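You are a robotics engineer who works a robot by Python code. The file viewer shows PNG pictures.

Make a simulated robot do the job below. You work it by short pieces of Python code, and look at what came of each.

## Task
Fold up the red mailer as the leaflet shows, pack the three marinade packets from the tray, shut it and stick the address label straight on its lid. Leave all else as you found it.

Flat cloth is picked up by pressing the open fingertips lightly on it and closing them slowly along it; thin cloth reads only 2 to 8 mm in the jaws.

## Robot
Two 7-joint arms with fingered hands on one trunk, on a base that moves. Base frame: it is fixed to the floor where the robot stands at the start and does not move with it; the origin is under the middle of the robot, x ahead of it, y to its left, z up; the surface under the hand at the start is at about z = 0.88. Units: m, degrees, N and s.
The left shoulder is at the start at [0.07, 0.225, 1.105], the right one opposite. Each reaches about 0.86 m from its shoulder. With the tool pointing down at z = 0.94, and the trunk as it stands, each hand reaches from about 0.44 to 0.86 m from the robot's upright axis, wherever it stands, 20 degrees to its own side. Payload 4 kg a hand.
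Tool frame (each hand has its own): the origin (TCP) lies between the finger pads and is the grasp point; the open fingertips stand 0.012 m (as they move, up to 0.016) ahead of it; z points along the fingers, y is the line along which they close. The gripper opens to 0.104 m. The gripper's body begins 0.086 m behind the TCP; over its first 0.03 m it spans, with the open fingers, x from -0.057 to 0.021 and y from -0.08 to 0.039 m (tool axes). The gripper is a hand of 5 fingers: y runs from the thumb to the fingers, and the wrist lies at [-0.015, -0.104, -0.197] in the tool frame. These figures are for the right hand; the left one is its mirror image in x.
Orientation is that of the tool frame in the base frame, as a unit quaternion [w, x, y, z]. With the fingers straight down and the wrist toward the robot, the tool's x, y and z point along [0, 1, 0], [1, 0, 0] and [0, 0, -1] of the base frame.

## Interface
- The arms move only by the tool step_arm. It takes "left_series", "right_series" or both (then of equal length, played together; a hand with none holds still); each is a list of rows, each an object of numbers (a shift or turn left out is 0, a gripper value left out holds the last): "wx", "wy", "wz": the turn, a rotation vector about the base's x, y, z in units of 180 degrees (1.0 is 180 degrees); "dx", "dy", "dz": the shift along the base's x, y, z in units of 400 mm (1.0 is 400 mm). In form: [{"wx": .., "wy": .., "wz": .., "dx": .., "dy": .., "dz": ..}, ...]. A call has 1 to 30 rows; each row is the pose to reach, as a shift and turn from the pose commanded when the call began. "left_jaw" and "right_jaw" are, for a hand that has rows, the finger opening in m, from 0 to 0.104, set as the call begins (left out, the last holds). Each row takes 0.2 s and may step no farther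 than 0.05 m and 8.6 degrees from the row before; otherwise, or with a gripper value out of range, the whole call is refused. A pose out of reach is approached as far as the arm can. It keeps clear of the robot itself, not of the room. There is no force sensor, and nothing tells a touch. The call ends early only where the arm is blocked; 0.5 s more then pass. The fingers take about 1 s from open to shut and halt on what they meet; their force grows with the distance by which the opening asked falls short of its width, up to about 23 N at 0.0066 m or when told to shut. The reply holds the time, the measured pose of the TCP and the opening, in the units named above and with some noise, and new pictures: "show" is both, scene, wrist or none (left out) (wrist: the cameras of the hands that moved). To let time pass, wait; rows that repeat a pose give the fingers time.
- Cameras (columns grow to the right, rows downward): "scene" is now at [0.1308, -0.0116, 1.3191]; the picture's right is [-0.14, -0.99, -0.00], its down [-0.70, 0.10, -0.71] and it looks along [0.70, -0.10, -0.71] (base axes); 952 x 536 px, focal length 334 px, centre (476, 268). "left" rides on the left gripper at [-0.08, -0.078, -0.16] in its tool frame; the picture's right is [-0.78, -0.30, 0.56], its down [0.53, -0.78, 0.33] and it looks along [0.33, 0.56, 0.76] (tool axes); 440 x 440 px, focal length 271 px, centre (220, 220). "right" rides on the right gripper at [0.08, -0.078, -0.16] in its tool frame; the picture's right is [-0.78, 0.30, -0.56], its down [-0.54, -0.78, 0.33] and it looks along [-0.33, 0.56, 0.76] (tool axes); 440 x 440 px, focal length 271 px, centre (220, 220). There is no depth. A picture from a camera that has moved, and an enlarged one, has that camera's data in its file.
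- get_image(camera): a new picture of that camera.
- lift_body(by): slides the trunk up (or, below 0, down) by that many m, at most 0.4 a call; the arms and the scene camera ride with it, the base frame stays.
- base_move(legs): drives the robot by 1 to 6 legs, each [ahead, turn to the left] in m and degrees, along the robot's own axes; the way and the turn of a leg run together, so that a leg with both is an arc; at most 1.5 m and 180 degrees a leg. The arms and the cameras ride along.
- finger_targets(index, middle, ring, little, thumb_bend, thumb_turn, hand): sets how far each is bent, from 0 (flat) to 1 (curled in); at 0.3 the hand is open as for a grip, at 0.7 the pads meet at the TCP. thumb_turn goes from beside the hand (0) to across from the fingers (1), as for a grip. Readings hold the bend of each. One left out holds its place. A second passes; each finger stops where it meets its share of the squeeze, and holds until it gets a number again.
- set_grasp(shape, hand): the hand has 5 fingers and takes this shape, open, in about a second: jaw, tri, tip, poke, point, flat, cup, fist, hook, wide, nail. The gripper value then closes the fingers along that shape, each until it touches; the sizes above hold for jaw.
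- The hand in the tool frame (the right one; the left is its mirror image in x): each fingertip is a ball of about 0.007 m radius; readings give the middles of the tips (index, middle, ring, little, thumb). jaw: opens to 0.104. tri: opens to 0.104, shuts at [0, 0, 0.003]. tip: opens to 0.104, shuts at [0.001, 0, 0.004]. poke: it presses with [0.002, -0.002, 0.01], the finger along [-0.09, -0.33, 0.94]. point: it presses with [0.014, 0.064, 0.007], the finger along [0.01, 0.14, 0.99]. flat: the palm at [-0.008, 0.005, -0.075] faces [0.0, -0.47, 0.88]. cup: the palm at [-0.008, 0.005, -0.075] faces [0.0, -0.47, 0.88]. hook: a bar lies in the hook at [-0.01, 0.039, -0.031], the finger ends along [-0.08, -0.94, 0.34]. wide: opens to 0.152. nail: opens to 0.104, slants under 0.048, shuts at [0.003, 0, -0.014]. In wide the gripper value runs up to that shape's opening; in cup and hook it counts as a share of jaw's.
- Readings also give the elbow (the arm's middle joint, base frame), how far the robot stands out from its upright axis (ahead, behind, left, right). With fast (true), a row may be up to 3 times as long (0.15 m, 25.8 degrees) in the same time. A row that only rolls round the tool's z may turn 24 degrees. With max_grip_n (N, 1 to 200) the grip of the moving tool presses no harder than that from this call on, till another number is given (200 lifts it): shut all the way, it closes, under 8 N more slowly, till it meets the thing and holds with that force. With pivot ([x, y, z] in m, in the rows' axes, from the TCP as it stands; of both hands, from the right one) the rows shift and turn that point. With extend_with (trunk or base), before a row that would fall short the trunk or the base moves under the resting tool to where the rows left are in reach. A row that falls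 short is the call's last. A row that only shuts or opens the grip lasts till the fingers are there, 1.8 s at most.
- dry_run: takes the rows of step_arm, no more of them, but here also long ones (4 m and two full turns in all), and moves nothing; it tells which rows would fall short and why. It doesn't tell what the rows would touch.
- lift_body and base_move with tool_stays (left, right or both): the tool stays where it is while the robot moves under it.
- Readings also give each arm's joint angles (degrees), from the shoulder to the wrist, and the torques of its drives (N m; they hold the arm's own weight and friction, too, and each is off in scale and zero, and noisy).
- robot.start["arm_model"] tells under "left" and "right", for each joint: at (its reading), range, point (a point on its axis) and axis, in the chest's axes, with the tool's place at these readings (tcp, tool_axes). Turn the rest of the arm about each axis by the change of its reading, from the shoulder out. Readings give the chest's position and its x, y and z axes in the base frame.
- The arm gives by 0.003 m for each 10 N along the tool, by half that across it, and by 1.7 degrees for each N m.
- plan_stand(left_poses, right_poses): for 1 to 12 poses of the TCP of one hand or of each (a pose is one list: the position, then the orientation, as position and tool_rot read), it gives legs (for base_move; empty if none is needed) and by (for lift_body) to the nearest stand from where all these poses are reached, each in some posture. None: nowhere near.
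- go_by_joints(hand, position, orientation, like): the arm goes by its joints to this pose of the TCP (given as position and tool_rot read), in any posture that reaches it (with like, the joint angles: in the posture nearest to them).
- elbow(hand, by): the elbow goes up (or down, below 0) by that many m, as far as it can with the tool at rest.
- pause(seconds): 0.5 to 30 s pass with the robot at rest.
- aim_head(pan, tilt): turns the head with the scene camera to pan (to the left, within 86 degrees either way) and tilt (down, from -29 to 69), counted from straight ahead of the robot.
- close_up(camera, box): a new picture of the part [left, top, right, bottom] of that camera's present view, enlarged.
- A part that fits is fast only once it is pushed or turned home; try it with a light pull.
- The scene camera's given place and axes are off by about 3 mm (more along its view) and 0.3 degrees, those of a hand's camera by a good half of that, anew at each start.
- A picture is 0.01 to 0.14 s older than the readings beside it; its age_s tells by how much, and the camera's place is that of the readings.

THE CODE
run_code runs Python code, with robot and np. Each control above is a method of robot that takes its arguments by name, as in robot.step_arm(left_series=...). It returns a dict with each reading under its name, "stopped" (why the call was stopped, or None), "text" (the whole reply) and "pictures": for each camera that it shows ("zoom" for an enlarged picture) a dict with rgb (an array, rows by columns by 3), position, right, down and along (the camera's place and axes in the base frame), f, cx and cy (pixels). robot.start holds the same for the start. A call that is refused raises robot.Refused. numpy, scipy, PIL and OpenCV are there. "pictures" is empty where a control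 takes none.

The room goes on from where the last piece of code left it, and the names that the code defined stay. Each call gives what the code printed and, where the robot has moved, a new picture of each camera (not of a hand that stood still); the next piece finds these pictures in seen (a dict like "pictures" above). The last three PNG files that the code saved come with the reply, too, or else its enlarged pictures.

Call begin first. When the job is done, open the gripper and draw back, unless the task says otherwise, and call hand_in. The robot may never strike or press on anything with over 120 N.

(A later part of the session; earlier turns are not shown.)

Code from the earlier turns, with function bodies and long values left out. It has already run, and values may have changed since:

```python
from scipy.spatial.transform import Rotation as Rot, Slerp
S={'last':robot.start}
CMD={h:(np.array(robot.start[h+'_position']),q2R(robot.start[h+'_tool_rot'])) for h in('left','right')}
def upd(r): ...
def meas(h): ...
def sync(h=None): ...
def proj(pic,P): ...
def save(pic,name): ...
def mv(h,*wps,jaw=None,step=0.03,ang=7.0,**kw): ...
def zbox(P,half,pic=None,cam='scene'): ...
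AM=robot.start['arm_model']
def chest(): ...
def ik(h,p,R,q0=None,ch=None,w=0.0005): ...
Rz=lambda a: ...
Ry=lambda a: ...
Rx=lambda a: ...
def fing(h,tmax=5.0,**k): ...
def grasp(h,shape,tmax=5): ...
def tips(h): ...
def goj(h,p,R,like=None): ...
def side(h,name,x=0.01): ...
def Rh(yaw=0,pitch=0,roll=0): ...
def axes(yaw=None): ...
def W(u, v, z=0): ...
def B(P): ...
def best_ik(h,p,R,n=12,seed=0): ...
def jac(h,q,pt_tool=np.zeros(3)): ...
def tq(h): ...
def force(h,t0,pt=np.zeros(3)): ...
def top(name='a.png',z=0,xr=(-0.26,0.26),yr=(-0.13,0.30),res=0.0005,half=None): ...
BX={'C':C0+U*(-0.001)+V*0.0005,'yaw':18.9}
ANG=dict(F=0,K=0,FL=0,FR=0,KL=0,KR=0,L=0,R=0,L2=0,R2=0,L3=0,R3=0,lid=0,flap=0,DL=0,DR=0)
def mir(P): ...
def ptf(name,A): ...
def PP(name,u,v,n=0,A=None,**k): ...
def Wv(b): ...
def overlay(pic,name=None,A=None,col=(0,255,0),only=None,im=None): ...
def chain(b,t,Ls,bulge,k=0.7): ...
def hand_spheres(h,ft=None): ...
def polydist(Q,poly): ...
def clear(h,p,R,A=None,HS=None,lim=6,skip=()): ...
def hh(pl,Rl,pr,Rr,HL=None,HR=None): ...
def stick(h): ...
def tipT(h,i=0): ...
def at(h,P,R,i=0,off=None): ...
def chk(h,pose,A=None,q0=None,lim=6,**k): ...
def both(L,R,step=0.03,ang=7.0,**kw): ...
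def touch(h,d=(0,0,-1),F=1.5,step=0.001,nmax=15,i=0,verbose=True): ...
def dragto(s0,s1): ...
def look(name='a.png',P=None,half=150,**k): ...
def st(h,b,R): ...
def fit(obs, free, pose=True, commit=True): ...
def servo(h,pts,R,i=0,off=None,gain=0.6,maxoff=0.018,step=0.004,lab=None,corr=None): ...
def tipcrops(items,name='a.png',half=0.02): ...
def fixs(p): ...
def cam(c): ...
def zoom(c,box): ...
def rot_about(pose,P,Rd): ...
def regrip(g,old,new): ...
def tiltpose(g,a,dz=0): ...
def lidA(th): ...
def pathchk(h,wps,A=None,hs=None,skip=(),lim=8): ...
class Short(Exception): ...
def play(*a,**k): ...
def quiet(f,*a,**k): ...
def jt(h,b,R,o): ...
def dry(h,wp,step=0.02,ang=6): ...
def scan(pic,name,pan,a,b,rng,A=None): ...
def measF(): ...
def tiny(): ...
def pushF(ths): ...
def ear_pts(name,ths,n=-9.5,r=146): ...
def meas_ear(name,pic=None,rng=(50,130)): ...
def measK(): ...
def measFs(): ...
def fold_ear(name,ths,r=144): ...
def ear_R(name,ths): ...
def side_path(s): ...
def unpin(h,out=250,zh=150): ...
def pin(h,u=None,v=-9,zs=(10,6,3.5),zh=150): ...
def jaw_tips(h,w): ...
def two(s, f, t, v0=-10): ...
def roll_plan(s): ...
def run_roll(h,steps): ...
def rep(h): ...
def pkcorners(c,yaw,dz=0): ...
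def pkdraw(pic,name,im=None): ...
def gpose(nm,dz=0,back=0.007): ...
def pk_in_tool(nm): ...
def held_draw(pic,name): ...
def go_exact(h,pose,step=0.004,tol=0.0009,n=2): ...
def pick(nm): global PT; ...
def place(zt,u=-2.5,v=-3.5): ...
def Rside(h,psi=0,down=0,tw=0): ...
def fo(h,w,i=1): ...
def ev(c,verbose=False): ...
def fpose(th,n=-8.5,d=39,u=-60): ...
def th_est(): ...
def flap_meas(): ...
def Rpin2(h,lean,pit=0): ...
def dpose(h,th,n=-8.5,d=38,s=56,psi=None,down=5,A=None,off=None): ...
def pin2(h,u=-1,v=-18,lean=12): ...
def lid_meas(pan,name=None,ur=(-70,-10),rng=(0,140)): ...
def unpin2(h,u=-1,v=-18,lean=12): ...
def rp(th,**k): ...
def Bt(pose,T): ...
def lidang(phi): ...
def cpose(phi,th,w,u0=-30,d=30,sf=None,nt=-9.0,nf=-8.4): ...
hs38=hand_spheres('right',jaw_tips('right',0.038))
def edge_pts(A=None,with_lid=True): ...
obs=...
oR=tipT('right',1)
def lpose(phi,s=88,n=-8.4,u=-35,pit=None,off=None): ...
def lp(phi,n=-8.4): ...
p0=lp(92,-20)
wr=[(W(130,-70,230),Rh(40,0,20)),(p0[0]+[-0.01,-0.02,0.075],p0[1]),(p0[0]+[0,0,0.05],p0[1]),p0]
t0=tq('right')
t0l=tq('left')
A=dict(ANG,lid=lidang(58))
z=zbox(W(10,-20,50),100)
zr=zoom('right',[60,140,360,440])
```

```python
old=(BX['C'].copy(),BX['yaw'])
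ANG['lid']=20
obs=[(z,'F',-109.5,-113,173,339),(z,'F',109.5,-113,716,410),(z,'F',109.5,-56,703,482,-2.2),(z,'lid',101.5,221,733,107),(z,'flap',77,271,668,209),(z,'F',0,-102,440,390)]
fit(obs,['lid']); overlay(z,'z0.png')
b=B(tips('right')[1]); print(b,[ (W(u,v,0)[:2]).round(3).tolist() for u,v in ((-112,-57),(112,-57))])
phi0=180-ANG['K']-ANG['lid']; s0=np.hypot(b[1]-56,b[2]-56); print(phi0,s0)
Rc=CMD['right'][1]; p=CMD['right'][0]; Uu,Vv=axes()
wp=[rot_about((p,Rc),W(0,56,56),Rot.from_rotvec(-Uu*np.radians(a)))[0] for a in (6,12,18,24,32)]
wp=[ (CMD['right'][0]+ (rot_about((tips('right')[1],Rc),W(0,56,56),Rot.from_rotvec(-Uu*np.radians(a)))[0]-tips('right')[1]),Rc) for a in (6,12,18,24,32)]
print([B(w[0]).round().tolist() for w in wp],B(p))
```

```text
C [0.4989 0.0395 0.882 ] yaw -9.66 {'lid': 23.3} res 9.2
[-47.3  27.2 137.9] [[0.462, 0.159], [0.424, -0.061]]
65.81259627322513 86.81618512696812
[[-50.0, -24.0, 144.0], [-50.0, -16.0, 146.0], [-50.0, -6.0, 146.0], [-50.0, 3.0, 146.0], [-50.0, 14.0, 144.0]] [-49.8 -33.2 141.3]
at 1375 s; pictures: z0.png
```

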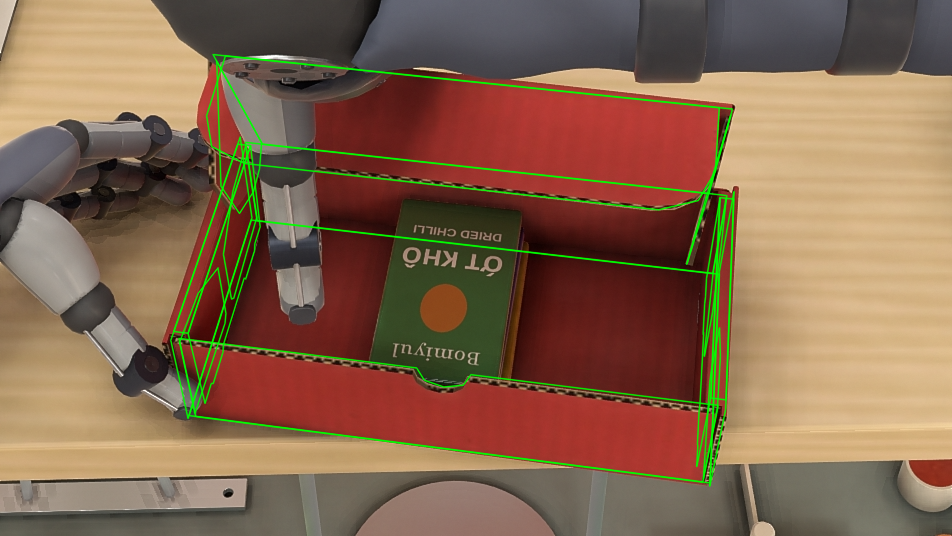

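```python
t0=tq('right')
for w in wp:
    quiet(mv,'right',w,step=0.003); print(B(tips('right')[1]),force('right',t0,oR).round(1))
p=CMD['right'][0]; mv('right',p+[0.008,0,0.0],step=0.004); mv('right',p+[0.008,0,0.06],step=0.01)
wr=[(p+[-0.03,-0.06,0.08],Rh(20,0)),(np.array([0.44,-0.14,1.10]),Rh(55,0))]
assert dry('right',wr); mv('right',*wr,step=0.02)
p,R=CMD['left']; mv('left',(p+[-0.008,0.02,0.012],R),step=0.005); mv('left',(p+[0.0,0.09,0.07],R),step=0.015)
z=zbox(W(0,0,70),100); save(z['rgb'],'z.png')
```

```text
[-47.8  35.9 139.1] [-0.5 -0.2 -1.7]
[-48.4  45.7 142.2] [-0.1  0.2 -1.6]
[-46.6  54.2 140. ] [-0.6  0.2 -2.6]
[-47.6  63.2 140.8] [-1.7  0.2 -2.1]
[-48.5  75.4 139.9] [-0.7  0.8 -2.8]
right: err(mm) [ 1.3 -1.2  0.7] ang 0.2 w 0.1021 q [ 88  10 -92  87  53 -81  82]
right: err(mm) [ 0.4 -0.3  1. ] ang 0.2 w 0.1021 q [ 93  10 -88  87  58 -85  79]
every row is in reach
right: err(mm) [2.1 0.9 2.4] ang 0.5 w 0.1021 q [ 88  61 -79 112  95 -62  -5]
left: err(mm) [ 1.1 -0.8 -1.6] ang 0.4 w 0.1175 q [ 32  50 -50  99  67 -27  50]
left: err(mm) [2.7 1.3 0.1] ang 0.4 w 0.1175 q [ 35  59 -46  99  88 -32  36]
at 1391 s; pictures: scene, right, left, z.png
```

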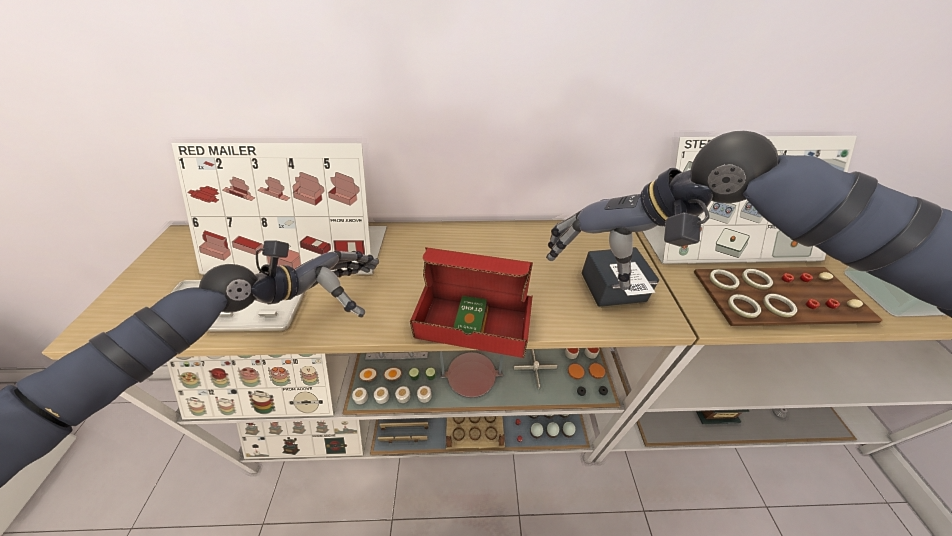

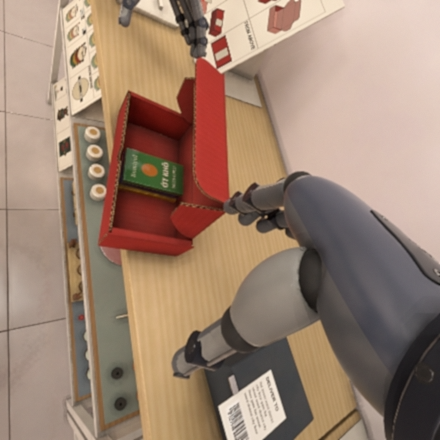

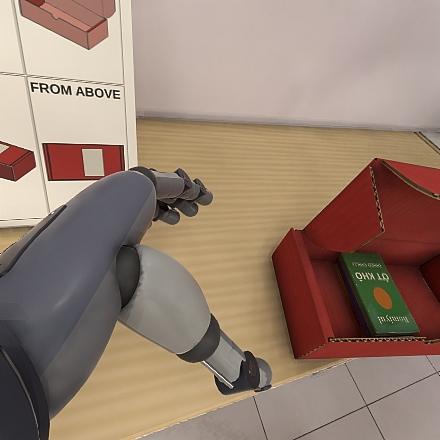

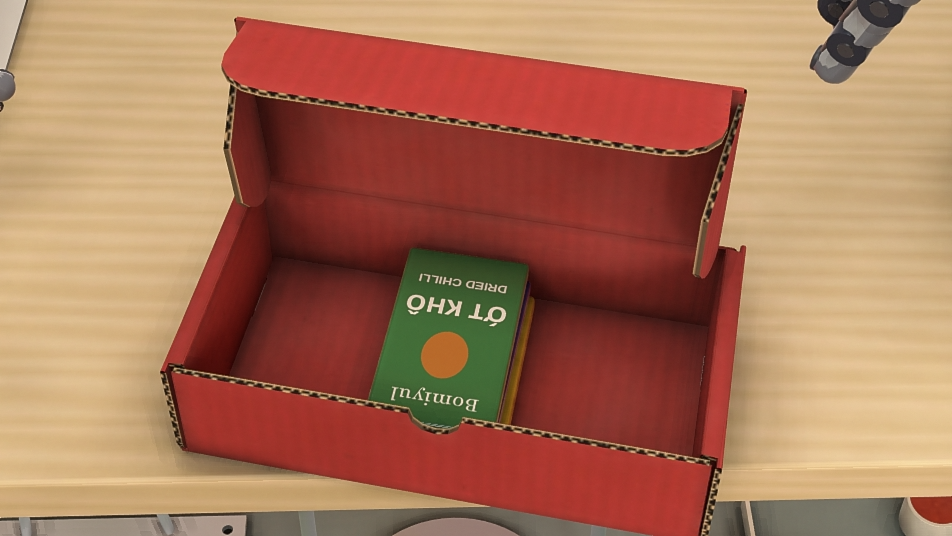

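```python
ANG['lid']=5
obs=[(z,'F',-109.5,-113,171,367),(z,'F',109.5,-113,712,461),(z,'F',-109.5,-56,184,449,-2.2),(z,'lid',-101.5,221,237,20),(z,'lid',101.5,221,745,93),(z,'flap',77,271,672,153),(z,'flap',-77,271,268,94),(z,'F',0,-102,436,431),(z,'K',0,112.5,487,213,0.3)]
fit(obs,['lid','flap']); overlay(z,'z0.png')
overlay(zoom('right',[70,40,300,270]),'r.png'); overlay(zoom('left',[230,140,440,350]),'l.png')
hs20=hand_spheres('right',jaw_tips('right',0.025))
gw=(Wv(PP('F',38,-56-43,-0.0))+np.array([0,0,0.003]),Rh(BX['yaw'],-15))
print(B(gw[0]),clear('right',*gw,HS=hs20,lim=15))
```

```text
C [0.4961 0.0395 0.882 ] yaw -12.99 {'lid': 7.1, 'flap': 70.8} res 9.0
[ 38.  -56.   45.5] {'F': ('lit3', 6.4)}
at 1391 s; pictures: z0.png, r.png, l.png
```

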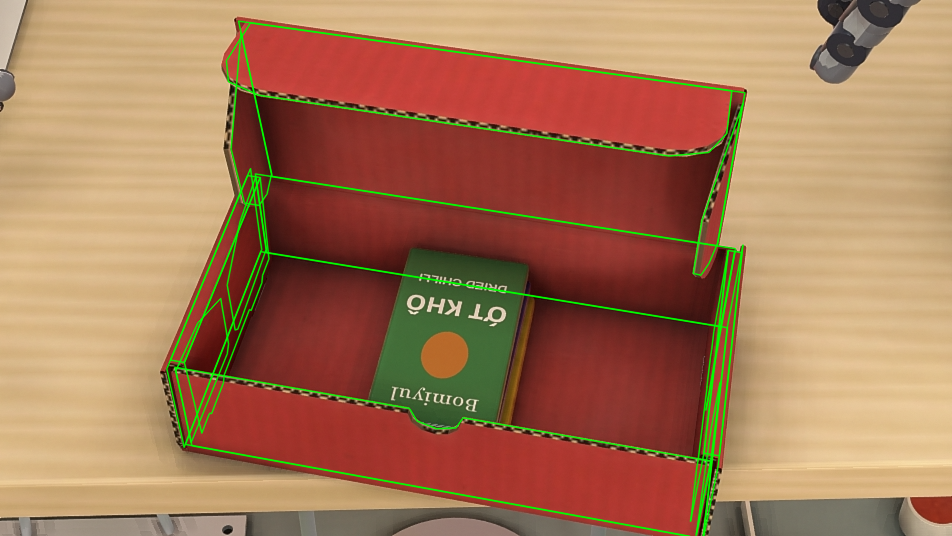

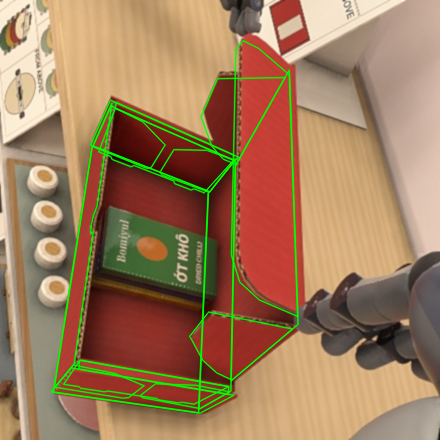

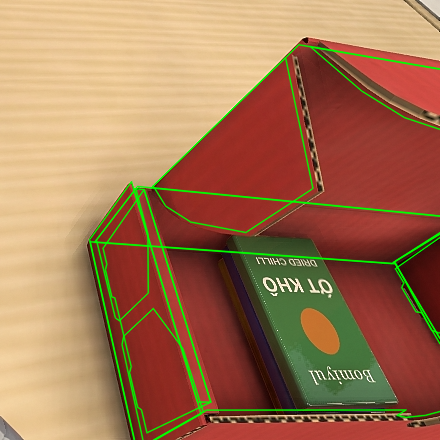

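```python
sync('right')
gw=(W(38,-56.5,45),Rh(BX['yaw']+3,-5))
wr=[(gw[0]+[-0.02,-0.03,0.11],Rh(15,-5)),(gw[0]+[0,0,0.05],gw[1]),gw]
pathchk('right',wr,hs=hs20); assert dry('right',wr+[(np.array([0.49,0.0,0.927]),Rh(4,-5))])
mv('right',wr[0],jaw=0.025,step=0.02); r=upd(robot.pause(seconds=0.5)); sync('right')
go_exact('right',wr[1],step=0.012,n=1); sync('right'); go_exact('right',gw,step=0.008); sync('right')
print(B(tips('right')))
play(R=[CMD['right']]*3,rj=0.008); play(R=[CMD['right']]*4,rj=0.0); print(B(tips('right')))
overlay(cam('right'),'r.png',only=['F','lid','flap'])
```

```text
right path {'flap': ('rng1', 4.8)}
every row is in reach
right: err(mm) [-0.1 -1.8 -2.9] ang 0.3 w 0.0225 q [ 82  39 -88 129  43 -80  76]
err [0.7 0.8 0.1]
err [0.1 0.6 0.8]
[[ 30.2 -37.5  43.4]
 [ 47.1 -36.7  43.8]
 [ 63.3 -35.1  47.4]
 [ 78.7 -33.   59.7]
 [ 38.3 -76.9  41.2]]
right: err(mm) [ 0.   0.1 -0.2] ang 0.2 w 0.0081 q [ 70  22 -96 113  27 -94 102]
right: err(mm) [-0.2  0.1 -0.2] ang 0.4 w 0.006 q [ 70  22 -96 113  27 -94 102]
[[ 32.  -46.7  43.4]
 [ 47.6 -47.3  44.5]
 [ 65.3 -47.6  46.2]
 [ 79.8 -46.8  58.8]
 [ 36.3 -59.3  44.5]]
at 1402 s; pictures: scene, right, r.png
```

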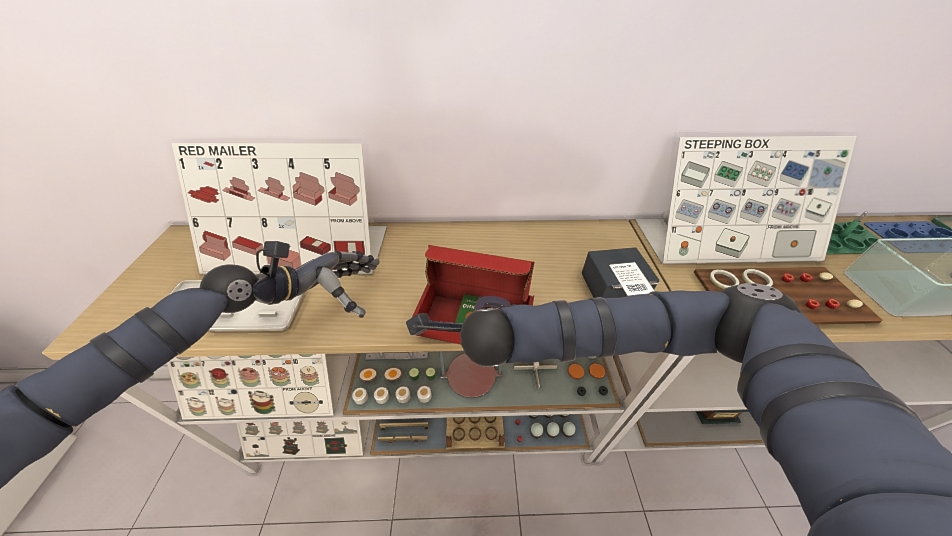

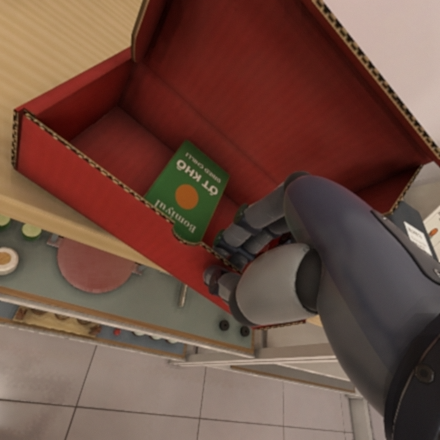

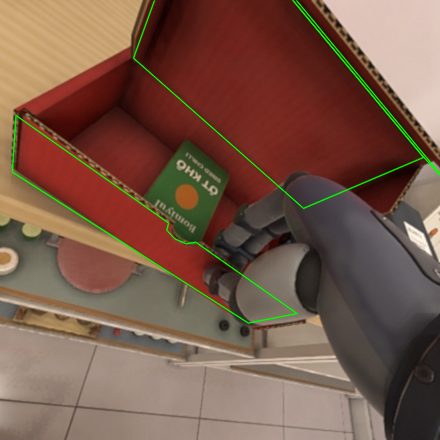

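```python
old=(BX['C'].copy(),BX['yaw']); new=(np.array([0.543,0.04,0.882]),0.5)
gn=regrip(CMD['right'],old,new); assert dry('right',[gn])
t0=tq('right'); mv('right',(gn[0]+[0,0,0.0008],gn[1]),step=0.004,ang=1.2); print(force('right',t0).round(1))
BX['C'],BX['yaw']=new[0].copy(),new[1]-0.5
play(R=[CMD['right']]*3,rj=0.008); play(R=[CMD['right']]*3,rj=0.025)
p,R=CMD['right']; mv('right',p+[-0.002,0,0.04],step=0.008)
wr=[(p+[-0.03,-0.04,0.10],Rh(15,-5)),(np.array([0.44,-0.15,1.08]),Rh(55,0))]
pathchk('right',wr); assert dry('right',wr); mv('right',*wr,step=0.02)
z=zbox(W(0,0,80),100); save(z['rgb'],'z0.png'); overlay(z,'z.png')
```

```text
every row is in reach
right: err(mm) [ 0.4  0.1 -1.5] ang 0.3 w 0.0055 q [ 74  28 -96 107  30 -74  86]
[ 0.1 -1.1 -0.7]
right: err(mm) [ 0.5  0.2 -0.3] ang 0.3 w 0.0087 q [ 74  28 -96 107  30 -74  86]
right: err(mm) [ 0.5  0.5 -0.5] ang 0.3 w 0.026 q [ 74  28 -96 107  30 -74  86]
right: err(mm) [-1.4  0.7  0. ] ang 0.5 w 0.0257 q [ 78  29 -94 110  35 -77  85]
right path {}
every row is in reach
right: err(mm) [-0.6 -1.   0.5] ang 0.5 w 0.0257 q [ 90  63 -87 112  96 -56  -8]
at 1412 s; pictures: scene, right, z0.png, z.png
```

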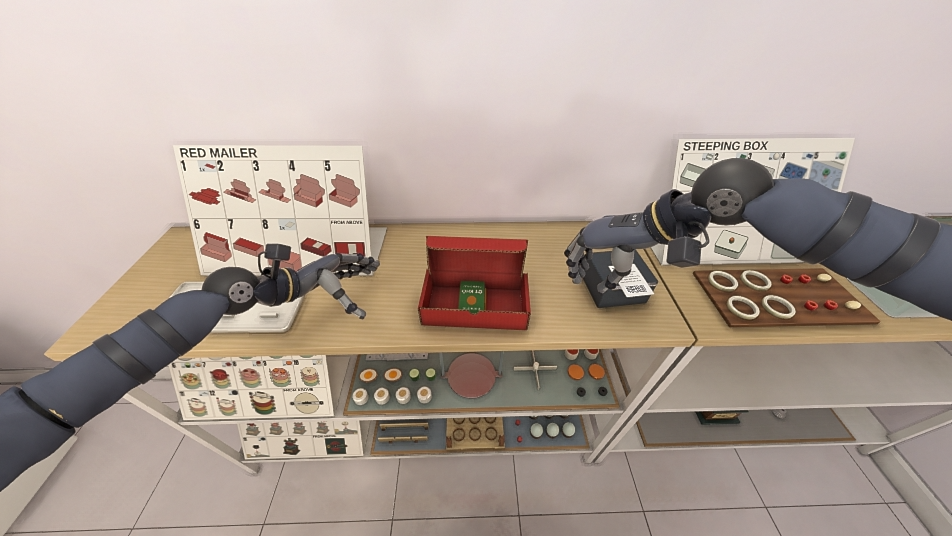

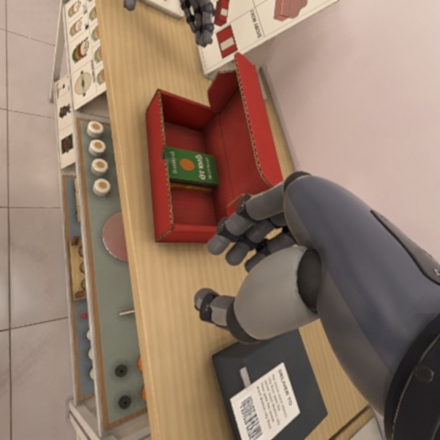

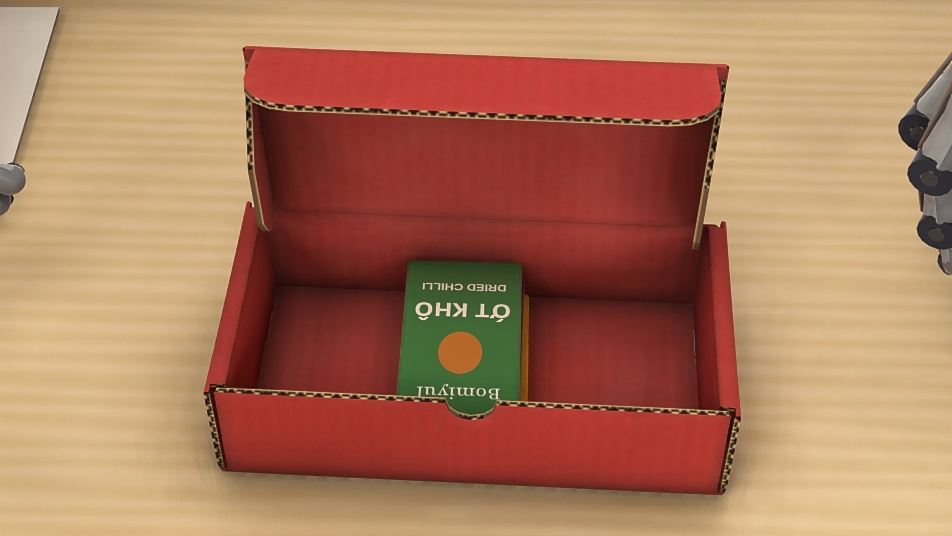

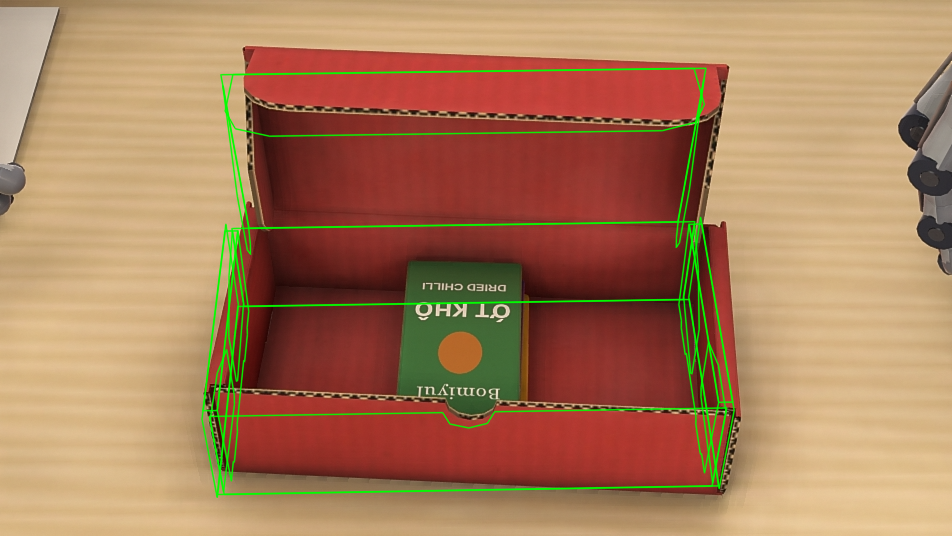

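```python
obs=[(z,'F',-109.5,-113,214,390),(z,'F',109.5,-113,731,412),(z,'F',-109.5,-56,223,470,-2.2),(z,'F',109.5,-56,718,492,-2.2),(z,'lid',-101.5,221,246,49),(z,'lid',101.5,221,727,68),(z,'flap',77,271,671,123),(z,'flap',-77,271,289,108),(z,'F',0,-102,471,416),(z,'K',0,112.5,480,218,0.3),(z,'L',-169.5,57.5,249,204),(z,'R',169.5,57.5,724,225),(z,'base',-103.5,55,275,286),(z,'base',103.5,55,694,303)]
fit(obs,['lid','flap','F','K']); overlay(z,'z.png')
for o in obs: print(o[1:4],(proj(z,Wv(PP(o[1],o[2],o[3],o[6] if len(o)>6 else (0.5 if o[1]=='base' else -1))))-[o[4],o[5]]).round(1))
zr=zoom('right',[120,40,330,250]); save(zr['rgb'],'r0.png'); overlay(zr,'r.png')
```

```text
C [0.5488 0.0346 0.882 ] yaw -4.47 {'lid': 4.9, 'flap': 71.1, 'F': 91.1, 'K': 91.7} res 6.2
('F', -109.5, -113) [ 1.8 -0.9]
('F', 109.5, -113) [-1.9  0.5]
('F', -109.5, -56) [6.2 1.7]
('F', 109.5, -56) [-3.4  2.8]
('lid', -101.5, 221) [-0.5 -0.2]
('lid', 101.5, 221) [-1.1 -1.4]
('flap', 77, 271) [2.8 0.2]
('flap', -77, 271) [-4.7  0.3]
('F', 0, -102) [-0.3  0.9]
('K', 0, 112.5) [3.8 0.1]
('L', -169.5, 57.5) [-1.2 -1.6]
('R', 169.5, 57.5) [-0.4 -3.2]
('base', -103.5, 55) [2.8 0.3]
('base', 103.5, 55) [-3.2  1. ]
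at 1412 s; pictures: z.png, r0.png, r.png
```

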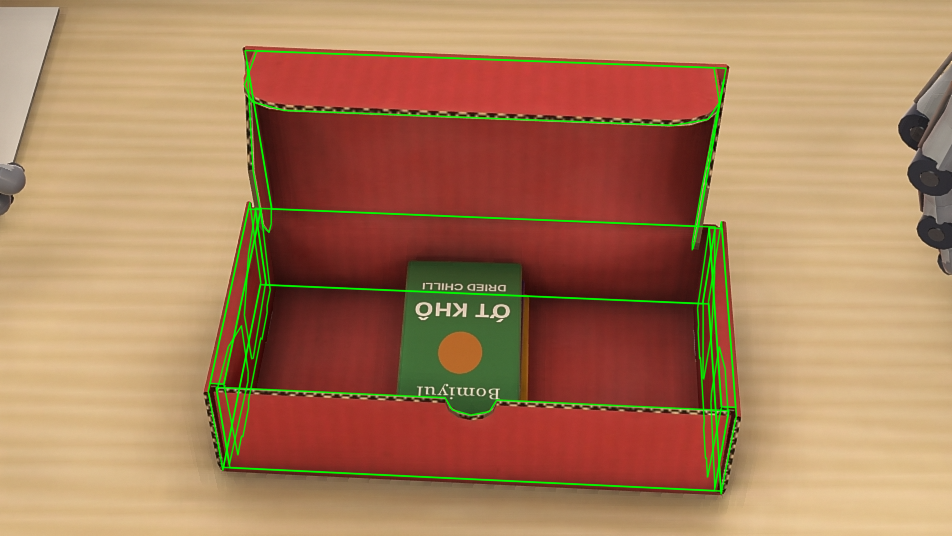

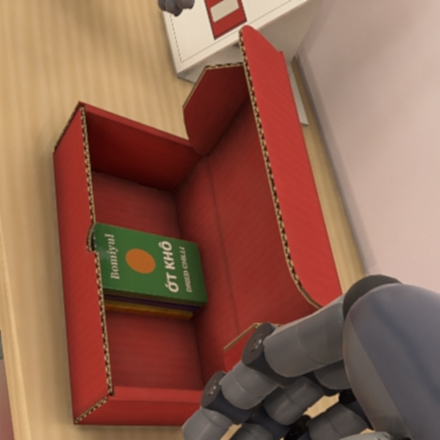

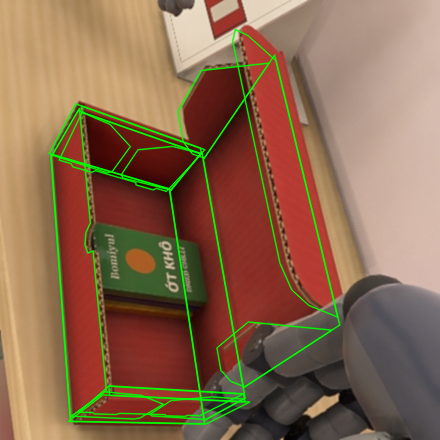

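```python
BX['C']=BX['C']+np.array([0.001,0,0])
grasp('left','jaw'); r=upd(robot.pause(seconds=1)); sync(); oL=tipT('left',1); print(S['last']['left_fingertips'])
for psi,dn,uu,zz in ((-28,35,-70,30),(-35,35,-65,30),(-35,45,-65,30),(-42,45,-55,30)):
    gb=at('left',W(uu,65.5,zz),Rside('left',psi,dn),off=oL)
    res={}
    for la in (0,20,45,70,89):
        for k,(n,d) in clear('left',*gb,A={'lid':la},lim=12,skip=('FL','KL','L2','L3','base')).items():
            if k not in res or d<res[k][1]: res[k]=(n,d)
    q,e1,e2=ik('left',*gb); rg=np.array(AM['left']['range'])
    print(psi,dn,Bt(gb,np.array(S['last']['left_fingertips'])).round().tolist(),res,q.round(),round(e1*1000,1))
    print([hh(*gb,*cpose(phi,107,0.038,u0=uu+5)[0],HR=hs38) for phi in (45,34,23)])
```

```text
[[-0.0061, 0.0573, 0.0027], [0.011, 0.0589, 0.0043], [0.0279, 0.0592, 0.0003], [0.0432, 0.0568, -0.0188], [0.0006, -0.0598, 0.0022]]
-28 35 [[-63.0, 60.0, 45.0], [-70.0, 66.0, 30.0], [-81.0, 72.0, 18.0], [-104.0, 81.0, 17.0], [-122.0, -41.0, 40.0]] {'F': ('th3', 9.3), 'K': ('idx3', -2.9), 'L': ('th3', 0.1), 'lid': ('idx2', -1.6), 'DL': ('idx1', 0.6), 'table': ('lit3', 11.9)} [ 50.  21. -41.  45. 107. -68. -19.] 0.0
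[(58.2, 'idx1', 'idx3'), (61.2, 'idx1', 'idx3'), (50.3, 'th3', 'th3')]
-35 35 [[-59.0, 59.0, 45.0], [-65.0, 66.0, 30.0], [-76.0, 73.0, 18.0], [-97.0, 85.0, 17.0], [-130.0, -34.0, 40.0]] {'K': ('idx3', -3.7), 'L': ('th3', 7.7), 'lid': ('idx2', -0.9), 'DL': ('idx1', 5.2), 'table': ('lit3', 11.9)} [ 58.  15. -40.  27. 106. -78. -30.] 0.0
[(60.6, 'idx1', 'idx3'), (63.5, 'idx2', 'idx3'), (63.3, 'th3', 'th3')]
-35 45 [[-57.0, 58.0, 43.0], [-65.0, 66.0, 30.0], [-77.0, 74.0, 21.0], [-98.0, 86.0, 24.0], [-128.0, -35.0, 39.0]] {'K': ('idx3', -5.2), 'L': ('th3', 6.4), 'lid': ('idx2', -3.2), 'DL': ('idx1', 2.0)} [ 55.  21. -46.  44. 102. -70. -23.] 0.0
[(53.1, 'idx1', 'idx3'), (57.3, 'idx1', 'idx3'), (60.6, 'idx2', 'idx3')]
-42 45 [[-48.0, 57.0, 43.0], [-55.0, 66.0, 30.0], [-66.0, 76.0, 21.0], [-86.0, 90.0, 24.0], [-130.0, -27.0, 39.0]] {'K': ('idx3', -6.1), 'L': ('th3', 8.2), 'lid': ('idx2', -2.9), 'DL': ('palm', 5.2)} [ 61.  13. -44.  27. 101. -78. -35.] 0.0
[(55.6, 'idx1', 'idx3'), (59.5, 'idx1', 'idx3'), (62.4, 'idx2', 'idx3')]
at 1415 s; pictures: scene, left
```

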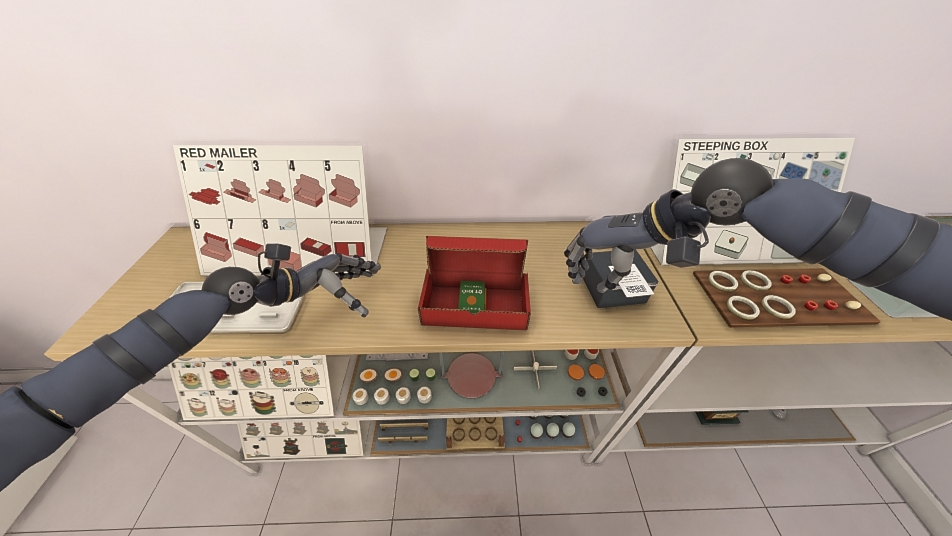

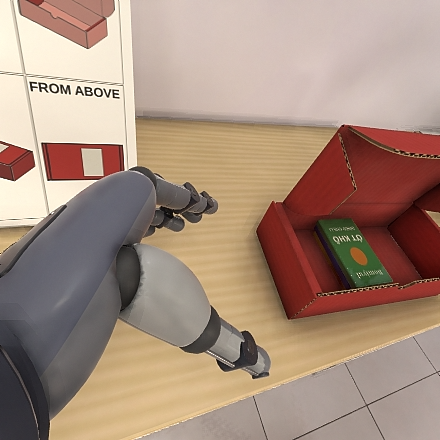

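```python
FT=np.array(S['last']['left_fingertips'])
def Rback(beta,gam): return Rside('left',0,beta)*Rx(gam)
print(np.round([Rback(20,30).apply([0,0,1])@a for a in (*axes(),np.array([0,0,1]))],2))
for beta,gam,uu,zz in ((20,30,-78,33),(20,36,-72,33),(15,36,-72,35),(25,36,-75,30),(15,42,-64,35),(20,42,-66,33)):
    gb=at('left',W(uu,64.5,zz),Rback(beta,gam),off=oL)
    res={}
    for la in (0,20,45,70,89):
        for k,(n,d) in clear('left',*gb,A={'lid':la},lim=12,skip=('FL','KL','L2','L3','base')).items():
            if k not in res or d<res[k][1]: res[k]=(n,d)
    q,e1,e2=ik('left',*gb)
    print(beta,gam,Bt(gb,FT).round().tolist(),res,q.round(),round(e1*1000,1))
    print([hh(*gb,*cpose(phi,107,0.038,u0=uu+5)[0],HR=hs38) for phi in (45,34,23)])
```

```text
[ 0.81 -0.5  -0.3 ]
20 30 [[-74.0, 64.0, 50.0], [-78.0, 64.0, 33.0], [-87.0, 67.0, 18.0], [-109.0, 74.0, 10.0], [-132.0, -37.0, 64.0]] {'K': ('idx3', 1.0), 'L': ('rng2', 5.8), 'lid': ('idx3', 3.0), 'DL': ('idx2', 6.8), 'table': ('lit3', 4.9), 'leaf': ('cuff', 23.6)} [ 63.  11. -47.   8. 121. -84. -23.] 0.2
[(59.6, 'th3', 'th3'), (50.7, 'th3', 'th3'), (46.6, 'th3', 'th3')]
20 36 [[-68.0, 64.0, 50.0], [-72.0, 64.0, 33.0], [-81.0, 67.0, 18.0], [-102.0, 76.0, 10.0], [-136.0, -30.0, 67.0]] {'K': ('mid3', 1.1), 'L': ('rng2', 10.5), 'lid': ('idx3', 3.2), 'DL': ('idx2', 11.5), 'table': ('lit3', 4.6), 'leaf': ('cuff', 13.9), 'leaf2': ('wrist', 11.7)} [ 65.  11. -60.   7. 130. -84. -23.] 4.1
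[(66.3, 'th3', 'th3'), (60.0, 'th3', 'th3'), (55.5, 'th3', 'idx3')]
15 36 [[-70.0, 64.0, 52.0], [-72.0, 64.0, 35.0], [-79.0, 67.0, 20.0], [-100.0, 76.0, 9.0], [-138.0, -30.0, 64.0]] {'K': ('mid3', 1.2), 'L': ('rng2', 10.6), 'lid': ('idx3', 2.2), 'DL': ('idx2', 10.7), 'table': ('lit3', 4.1), 'leaf': ('cuff', 1.5), 'leaf2': ('wrist', 10.2)} [ 63.  11. -59.   7. 134. -84. -24.] 5.7
[(67.6, 'idx3', 'idx3'), (63.6, 'th3', 'th3'), (59.2, 'th3', 'idx3')]
25 36 [[-70.0, 64.0, 46.0], [-75.0, 64.0, 30.0], [-85.0, 67.0, 16.0], [-107.0, 76.0, 9.0], [-135.0, -30.0, 70.0]] {'K': ('mid3', 1.0), 'L': ('rng2', 9.4), 'lid': ('idx3', 5.0), 'DL': ('idx2', 11.3), 'table': ('lit3', 4.2), 'leaf2': ('cuff', 14.6)} [ 66.  10. -56.   7. 122. -84. -21.] 2.8
[(62.4, 'th3', 'th3'), (56.3, 'th3', 'th3'), (51.8, 'th3', 'idx3')]
15 42 [[-62.0, 64.0, 52.0], [-64.0, 64.0, 35.0], [-71.0, 67.0, 19.0], [-90.0, 78.0, 9.0], [-140.0, -22.0, 66.0]] {'K': ('mid3', 1.2), 'lid': ('idx3', 2.4), 'table': ('lit3', 3.7), 'leaf': ('cuff', -3.1), 'leaf2': ('wrist', -16.2), 'leaf3': ('wrist', 20.6)} [ 64.  10. -55.   7. 128. -84. -23.] 9.6
[(68.0, 'idx3', 'idx3'), (68.8, 'idx3', 'idx3'), (64.9, 'th3', 'idx3')]
20 42 [[-62.0, 64.0, 50.0], [-66.0, 64.0, 33.0], [-74.0, 67.0, 18.0], [-94.0, 78.0, 9.0], [-138.0, -22.0, 70.0]] {'K': ('mid3', 1.1), 'lid': ('idx3', 3.4), 'table': ('lit3', 4.1), 'leaf': ('cuff', 10.7), 'leaf2': ('wrist', -13.7), 'leaf3': ('wrist', 20.1)} [ 66.  10. -60.   7. 129. -84. -22.] 8.2
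[(69.5, 'idx3', 'idx3'), (66.4, 'th3', 'idx3'), (60.8, 'th3', 'idx3')]
at 1415 s; pictures: none, as the robot has not moved
```

```python
p,R=CMD['left']; p2,R2=CMD['right']
both((p+[-0.04,0,0.02],R),(p2+[-0.02,-0.02,0.02],R2))
r=upd(robot.base_move(legs=[[0.045,0]])); r=upd(robot.pause(seconds=0.5)); sync(); print(r['robot x, y, heading'],r['chest position'])
for beta,gam,uu,zz in ((25,30,-80,30),(30,30,-82,30),(30,34,-78,30),(40,34,-84,30),(25,34,-76,30)):
    gb=at('left',W(uu,64.5,zz),Rback(beta,gam),off=oL)
    res={}
    for la in (0,20,45,60,70,80,89):
        for k,(n,d) in clear('left',*gb,A={'lid':la,'flap':100},lim=14,skip=('FL','KL','L2','L3','base')).items():
            if k not in res or d<res[k][1]: res[k]=(n,d)
    q,e1,e2=ik('left',*gb)
    print(beta,gam,Bt(gb,FT).round().tolist(),res,q.round(),round(e1*1000,1))
    print([hh(*gb,*cpose(phi,107,0.038,u0=uu+15)[0],HR=hs38) for phi in (45,34,23)])
z=look('z.png',W(0,0,80),110)
```

```text
left: err(mm) [-1.9  0.   1. ] ang 0.2 w 0.0981 q [ 31  66 -44 109  84 -28  44]
right: err(mm) [-0.2 -0.4 -0.8] ang 0.1 w 0.0257 q [ 91  68 -85 116  99 -58 -10]
[-0.011, 0.0506, -1.6] [-0.0123, 0.0493, 1.2618]
25 30 [[-75.0, 64.0, 46.0], [-80.0, 64.0, 30.0], [-90.0, 67.0, 16.0], [-113.0, 74.0, 10.0], [-131.0, -37.0, 65.0]] {'K': ('idx3', 0.9), 'L': ('rng2', 5.5), 'lid': ('idx3', 4.1), 'DL': ('idx2', 6.9), 'table': ('lit3', 4.7)} [ 46.  25. -40.  52. 110. -73.  -2.] 0.0
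[(64.3, 'th3', 'th3'), (56.5, 'th3', 'th3'), (53.3, 'th3', 'th3')]
30 30 [[-75.0, 64.0, 46.0], [-82.0, 64.0, 30.0], [-93.0, 67.0, 17.0], [-116.0, 74.0, 13.0], [-130.0, -37.0, 70.0]] {'K': ('idx3', 0.9), 'L': ('rng2', 4.9), 'lid': ('idx3', 4.1), 'DL': ('idx2', 7.0), 'table': ('lit3', 7.6)} [ 48.  27. -43.  56. 107. -71.   2.] 0.0
[(59.2, 'th3', 'th3'), (52.0, 'th3', 'th3'), (50.0, 'th3', 'th3')]
30 34 [[-71.0, 64.0, 46.0], [-78.0, 64.0, 30.0], [-89.0, 67.0, 17.0], [-112.0, 76.0, 12.0], [-132.0, -33.0, 73.0]] {'K': ('mid3', 1.0), 'L': ('rng2', 7.7), 'lid': ('idx3', 4.7), 'DL': ('idx2', 10.1), 'table': ('lit3', 7.3), 'leaf2': ('cuff', 23.2)} [ 51.  24. -44.  49. 107. -77.  -0.] 0.0
[(63.2, 'th3', 'th3'), (57.8, 'th3', 'th3'), (54.6, 'th3', 'idx3')]
40 34 [[-75.0, 64.0, 44.0], [-84.0, 64.0, 30.0], [-97.0, 67.0, 19.0], [-120.0, 76.0, 18.0], [-130.0, -33.0, 82.0]] {'K': ('mid3', 1.0), 'L': ('rng2', 5.7), 'lid': ('idx3', 4.9), 'DL': ('idx2', 10.1), 'table': ('lit3', 13.4)} [ 54.  27. -50.  56. 101. -75.   9.] 0.0
[(52.0, 'th3', 'th3'), (48.4, 'th3', 'th3'), (45.2, 'th3', 'idx3')]
25 34 [[-71.0, 64.0, 46.0], [-76.0, 64.0, 30.0], [-86.0, 67.0, 16.0], [-108.0, 76.0, 9.0], [-133.0, -33.0, 68.0]] {'K': ('mid3', 1.0), 'L': ('rng2', 8.1), 'lid': ('idx3', 4.7), 'DL': ('idx2', 9.9), 'table': ('lit3', 4.4), 'leaf2': ('cuff', 20.9)} [ 50.  22. -41.  44. 110. -79.  -5.] 0.0
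[(68.6, 'th3', 'th3'), (62.4, 'th3', 'th3'), (59.2, 'th3', 'idx3')]
at 1417 s; pictures: scene, right, left, z.png
```

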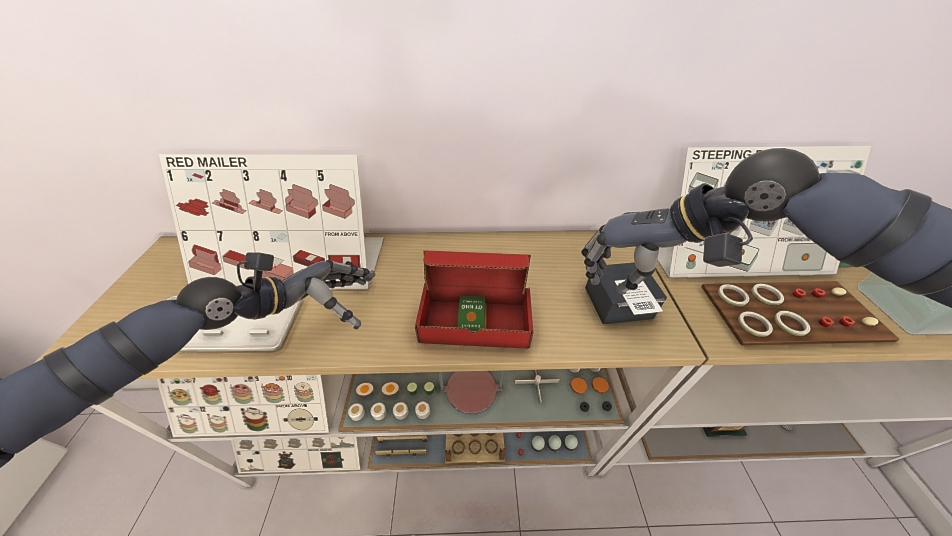

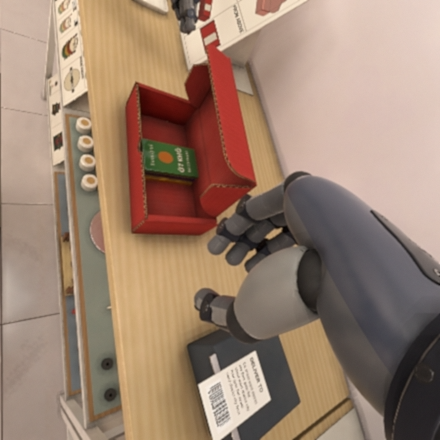

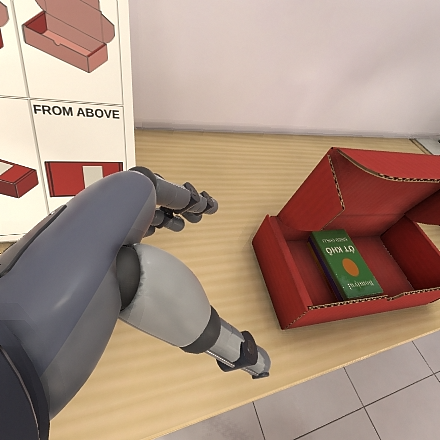

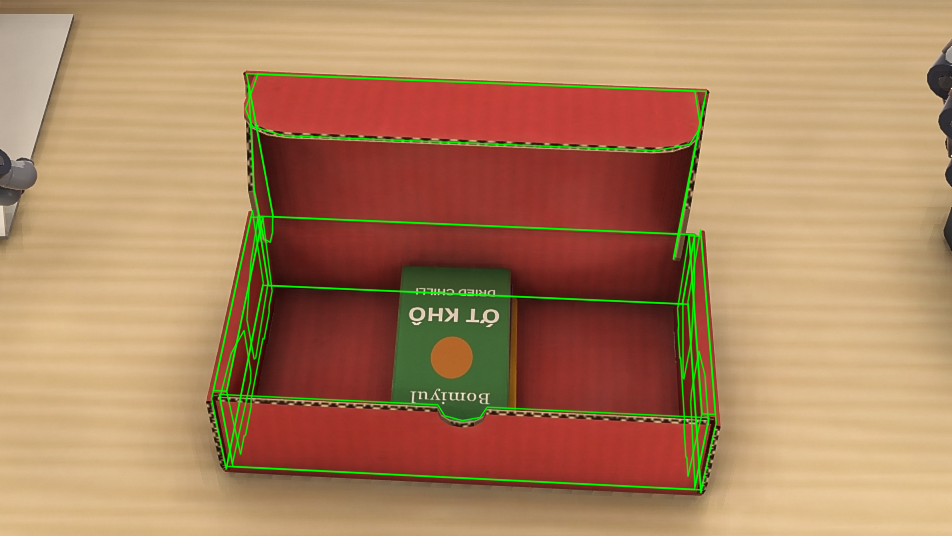

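```python
Rk=Rback(30,33)
def bk(u,v,z): return at('left',W(u,v,z),Rk,off=oL)
wl=[bk(-170,60,110),bk(-140,82,50),bk(-82,78,31),bk(-78,70,30)]
pathchk('left',wl); assert dry('left',wl+[bk(-78,64,30)])
mv('left',*wl[:2],step=0.02); sync('left'); mv('left',wl[2],step=0.012); go_exact('left',wl[3],step=0.004); sync('left'); go_exact('left',bk(-78,65,30),step=0.002); sync('left')
print(B(tips('left')))
U0=-62
play(R=[CMD['right']]*3,rj=0.038); r=upd(robot.pause(seconds=0.5)); sync('right'); oT=tipT('right',4); print(S['last']['right_fingertips'])
def tpose(phi,th,d=30,nt=-9.0,pit=None,u0=None,corr=np.zeros(3)):
    u0=U0 if u0 is None else u0
    A=dict(ANG,lid=lidang(phi),flap=th); t=PP('flap',u0,221+d,nt,A)
    if pit is None: pit=min(0,cpose(phi,th,0.038,u0=u0,d=d,nf=-10)[1])
    return at('right',Wv(t+corr),Rh(BX['yaw'],pit),off=oT)
for phi,th in ((84,72),(84,82),(70,84),(55,84),(45,84),(36,86),(35,97),(34,107),(28,107),(23,107)):
    P=tpose(phi,th); print(phi,th,round(cpose(phi,th,0.038,u0=U0,nf=-10)[1]),clear('right',*P,A={'lid':lidang(phi),'flap':th},lim=8),hh(*meas('left'),*P))
p0=tpose(84,71,nt=-20)
wr=[(W(60,-50,240),Rh(25,0)),(p0[0]+[0,0,0.035],p0[1]),p0]
pathchk('right',wr); assert dry('right',wr+[tpose(*x) for x in ((60,84),(34,107),(23,107))])
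mv('right',*wr,step=0.02); go_exact('right',p0); sync('right'); print(B(tips('right')))
overlay(cam('right'),'r.png',only=['F','lid','flap','DL']); overlay(cam('left'),'l.png',only=['F','lid','flap','DL','L'])
```

```text
left path {'leaf2': ('palm', -2.7), 'leaf': ('palm', 11.2), 'table': ('lit3', 7.4), 'K': ('mid3', 6.5)}
every row is in reach
left: err(mm) [-0.2 -3.4 -0.5] ang 0.2 w 0.0981 q [ 57  27 -47  39 112 -82  -6]
left: err(mm) [0.1 4.4 0.3] ang 0.4 w 0.0981 q [ 55  24 -50  43 112 -76  -4]
err [ 0.7 -0.5 -0.2]
err [-0.5  0.6 -0.6]
[[ -72.1   64.1   45.2]
 [ -78.8   64.5   29.3]
 [ -90.1   66.9   16.3]
 [-112.8   75.2   11.8]
 [-130.5  -34.1   71.8]]
right: err(mm) [ 0.5  0.1 -0.9] ang 0.2 w 0.0377 q [ 91  68 -85 116  99 -58 -10]
[[0.0053, 0.0265, 0.0041], [-0.0111, 0.0264, 0.004], [-0.0285, 0.0254, 0.0001], [-0.0422, 0.028, -0.0122], [-0.0001, -0.0274, 0.0033]]
84 72 42 {'flap': ('th3', -0.4)} (95.2, 'palm', 'idx3')
84 82 38 {'flap': ('th3', -0.4)} (91.9, 'palm', 'idx3')
70 84 23 {'flap': ('th3', -0.4)} (88.3, 'idx1', 'idx3')
55 84 8 {'lid': ('mid3', 6.4), 'flap': ('th3', -0.4)} (79.4, 'th3', 'th3')
45 84 -2 {'lid': ('mid3', 1.3), 'flap': ('th3', -0.4)} (70.0, 'th3', 'th3')
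36 86 -11 {'lid': ('mid3', 1.3), 'flap': ('th3', -0.4)} (63.3, 'th3', 'th3')
35 97 -15 {'lid': ('mid3', 1.4), 'flap': ('th3', -0.4)} (60.1, 'th3', 'th3')
34 107 -17 {'lid': ('mid3', 1.4), 'flap': ('th3', -0.4)} (57.5, 'th3', 'th3')
28 107 -23 {'lid': ('mid3', 1.4), 'flap': ('th3', -0.4)} (56.4, 'th3', 'th3')
23 107 -28 {'F': ('th3', 3.9), 'lid': ('mid3', 1.4), 'flap': ('th3', -0.4)} (56.2, 'th3', 'idx3')
right path {}
every row is in reach
right: err(mm) [-0.1 -0.3  1.4] ang 0.2 w 0.0376 q [ 95   7 -94  81  59 -80  81]
err [-1.7 -0.9  0.2]
[[-66.5  70.5 189.6]
 [-50.1  70.4 189.6]
 [-32.7  69.5 193.5]
 [-18.9  72.1 205.8]
 [-60.9  16.6 190.2]]
at 1431 s; pictures: scene, right, left, r.png, l.png
```

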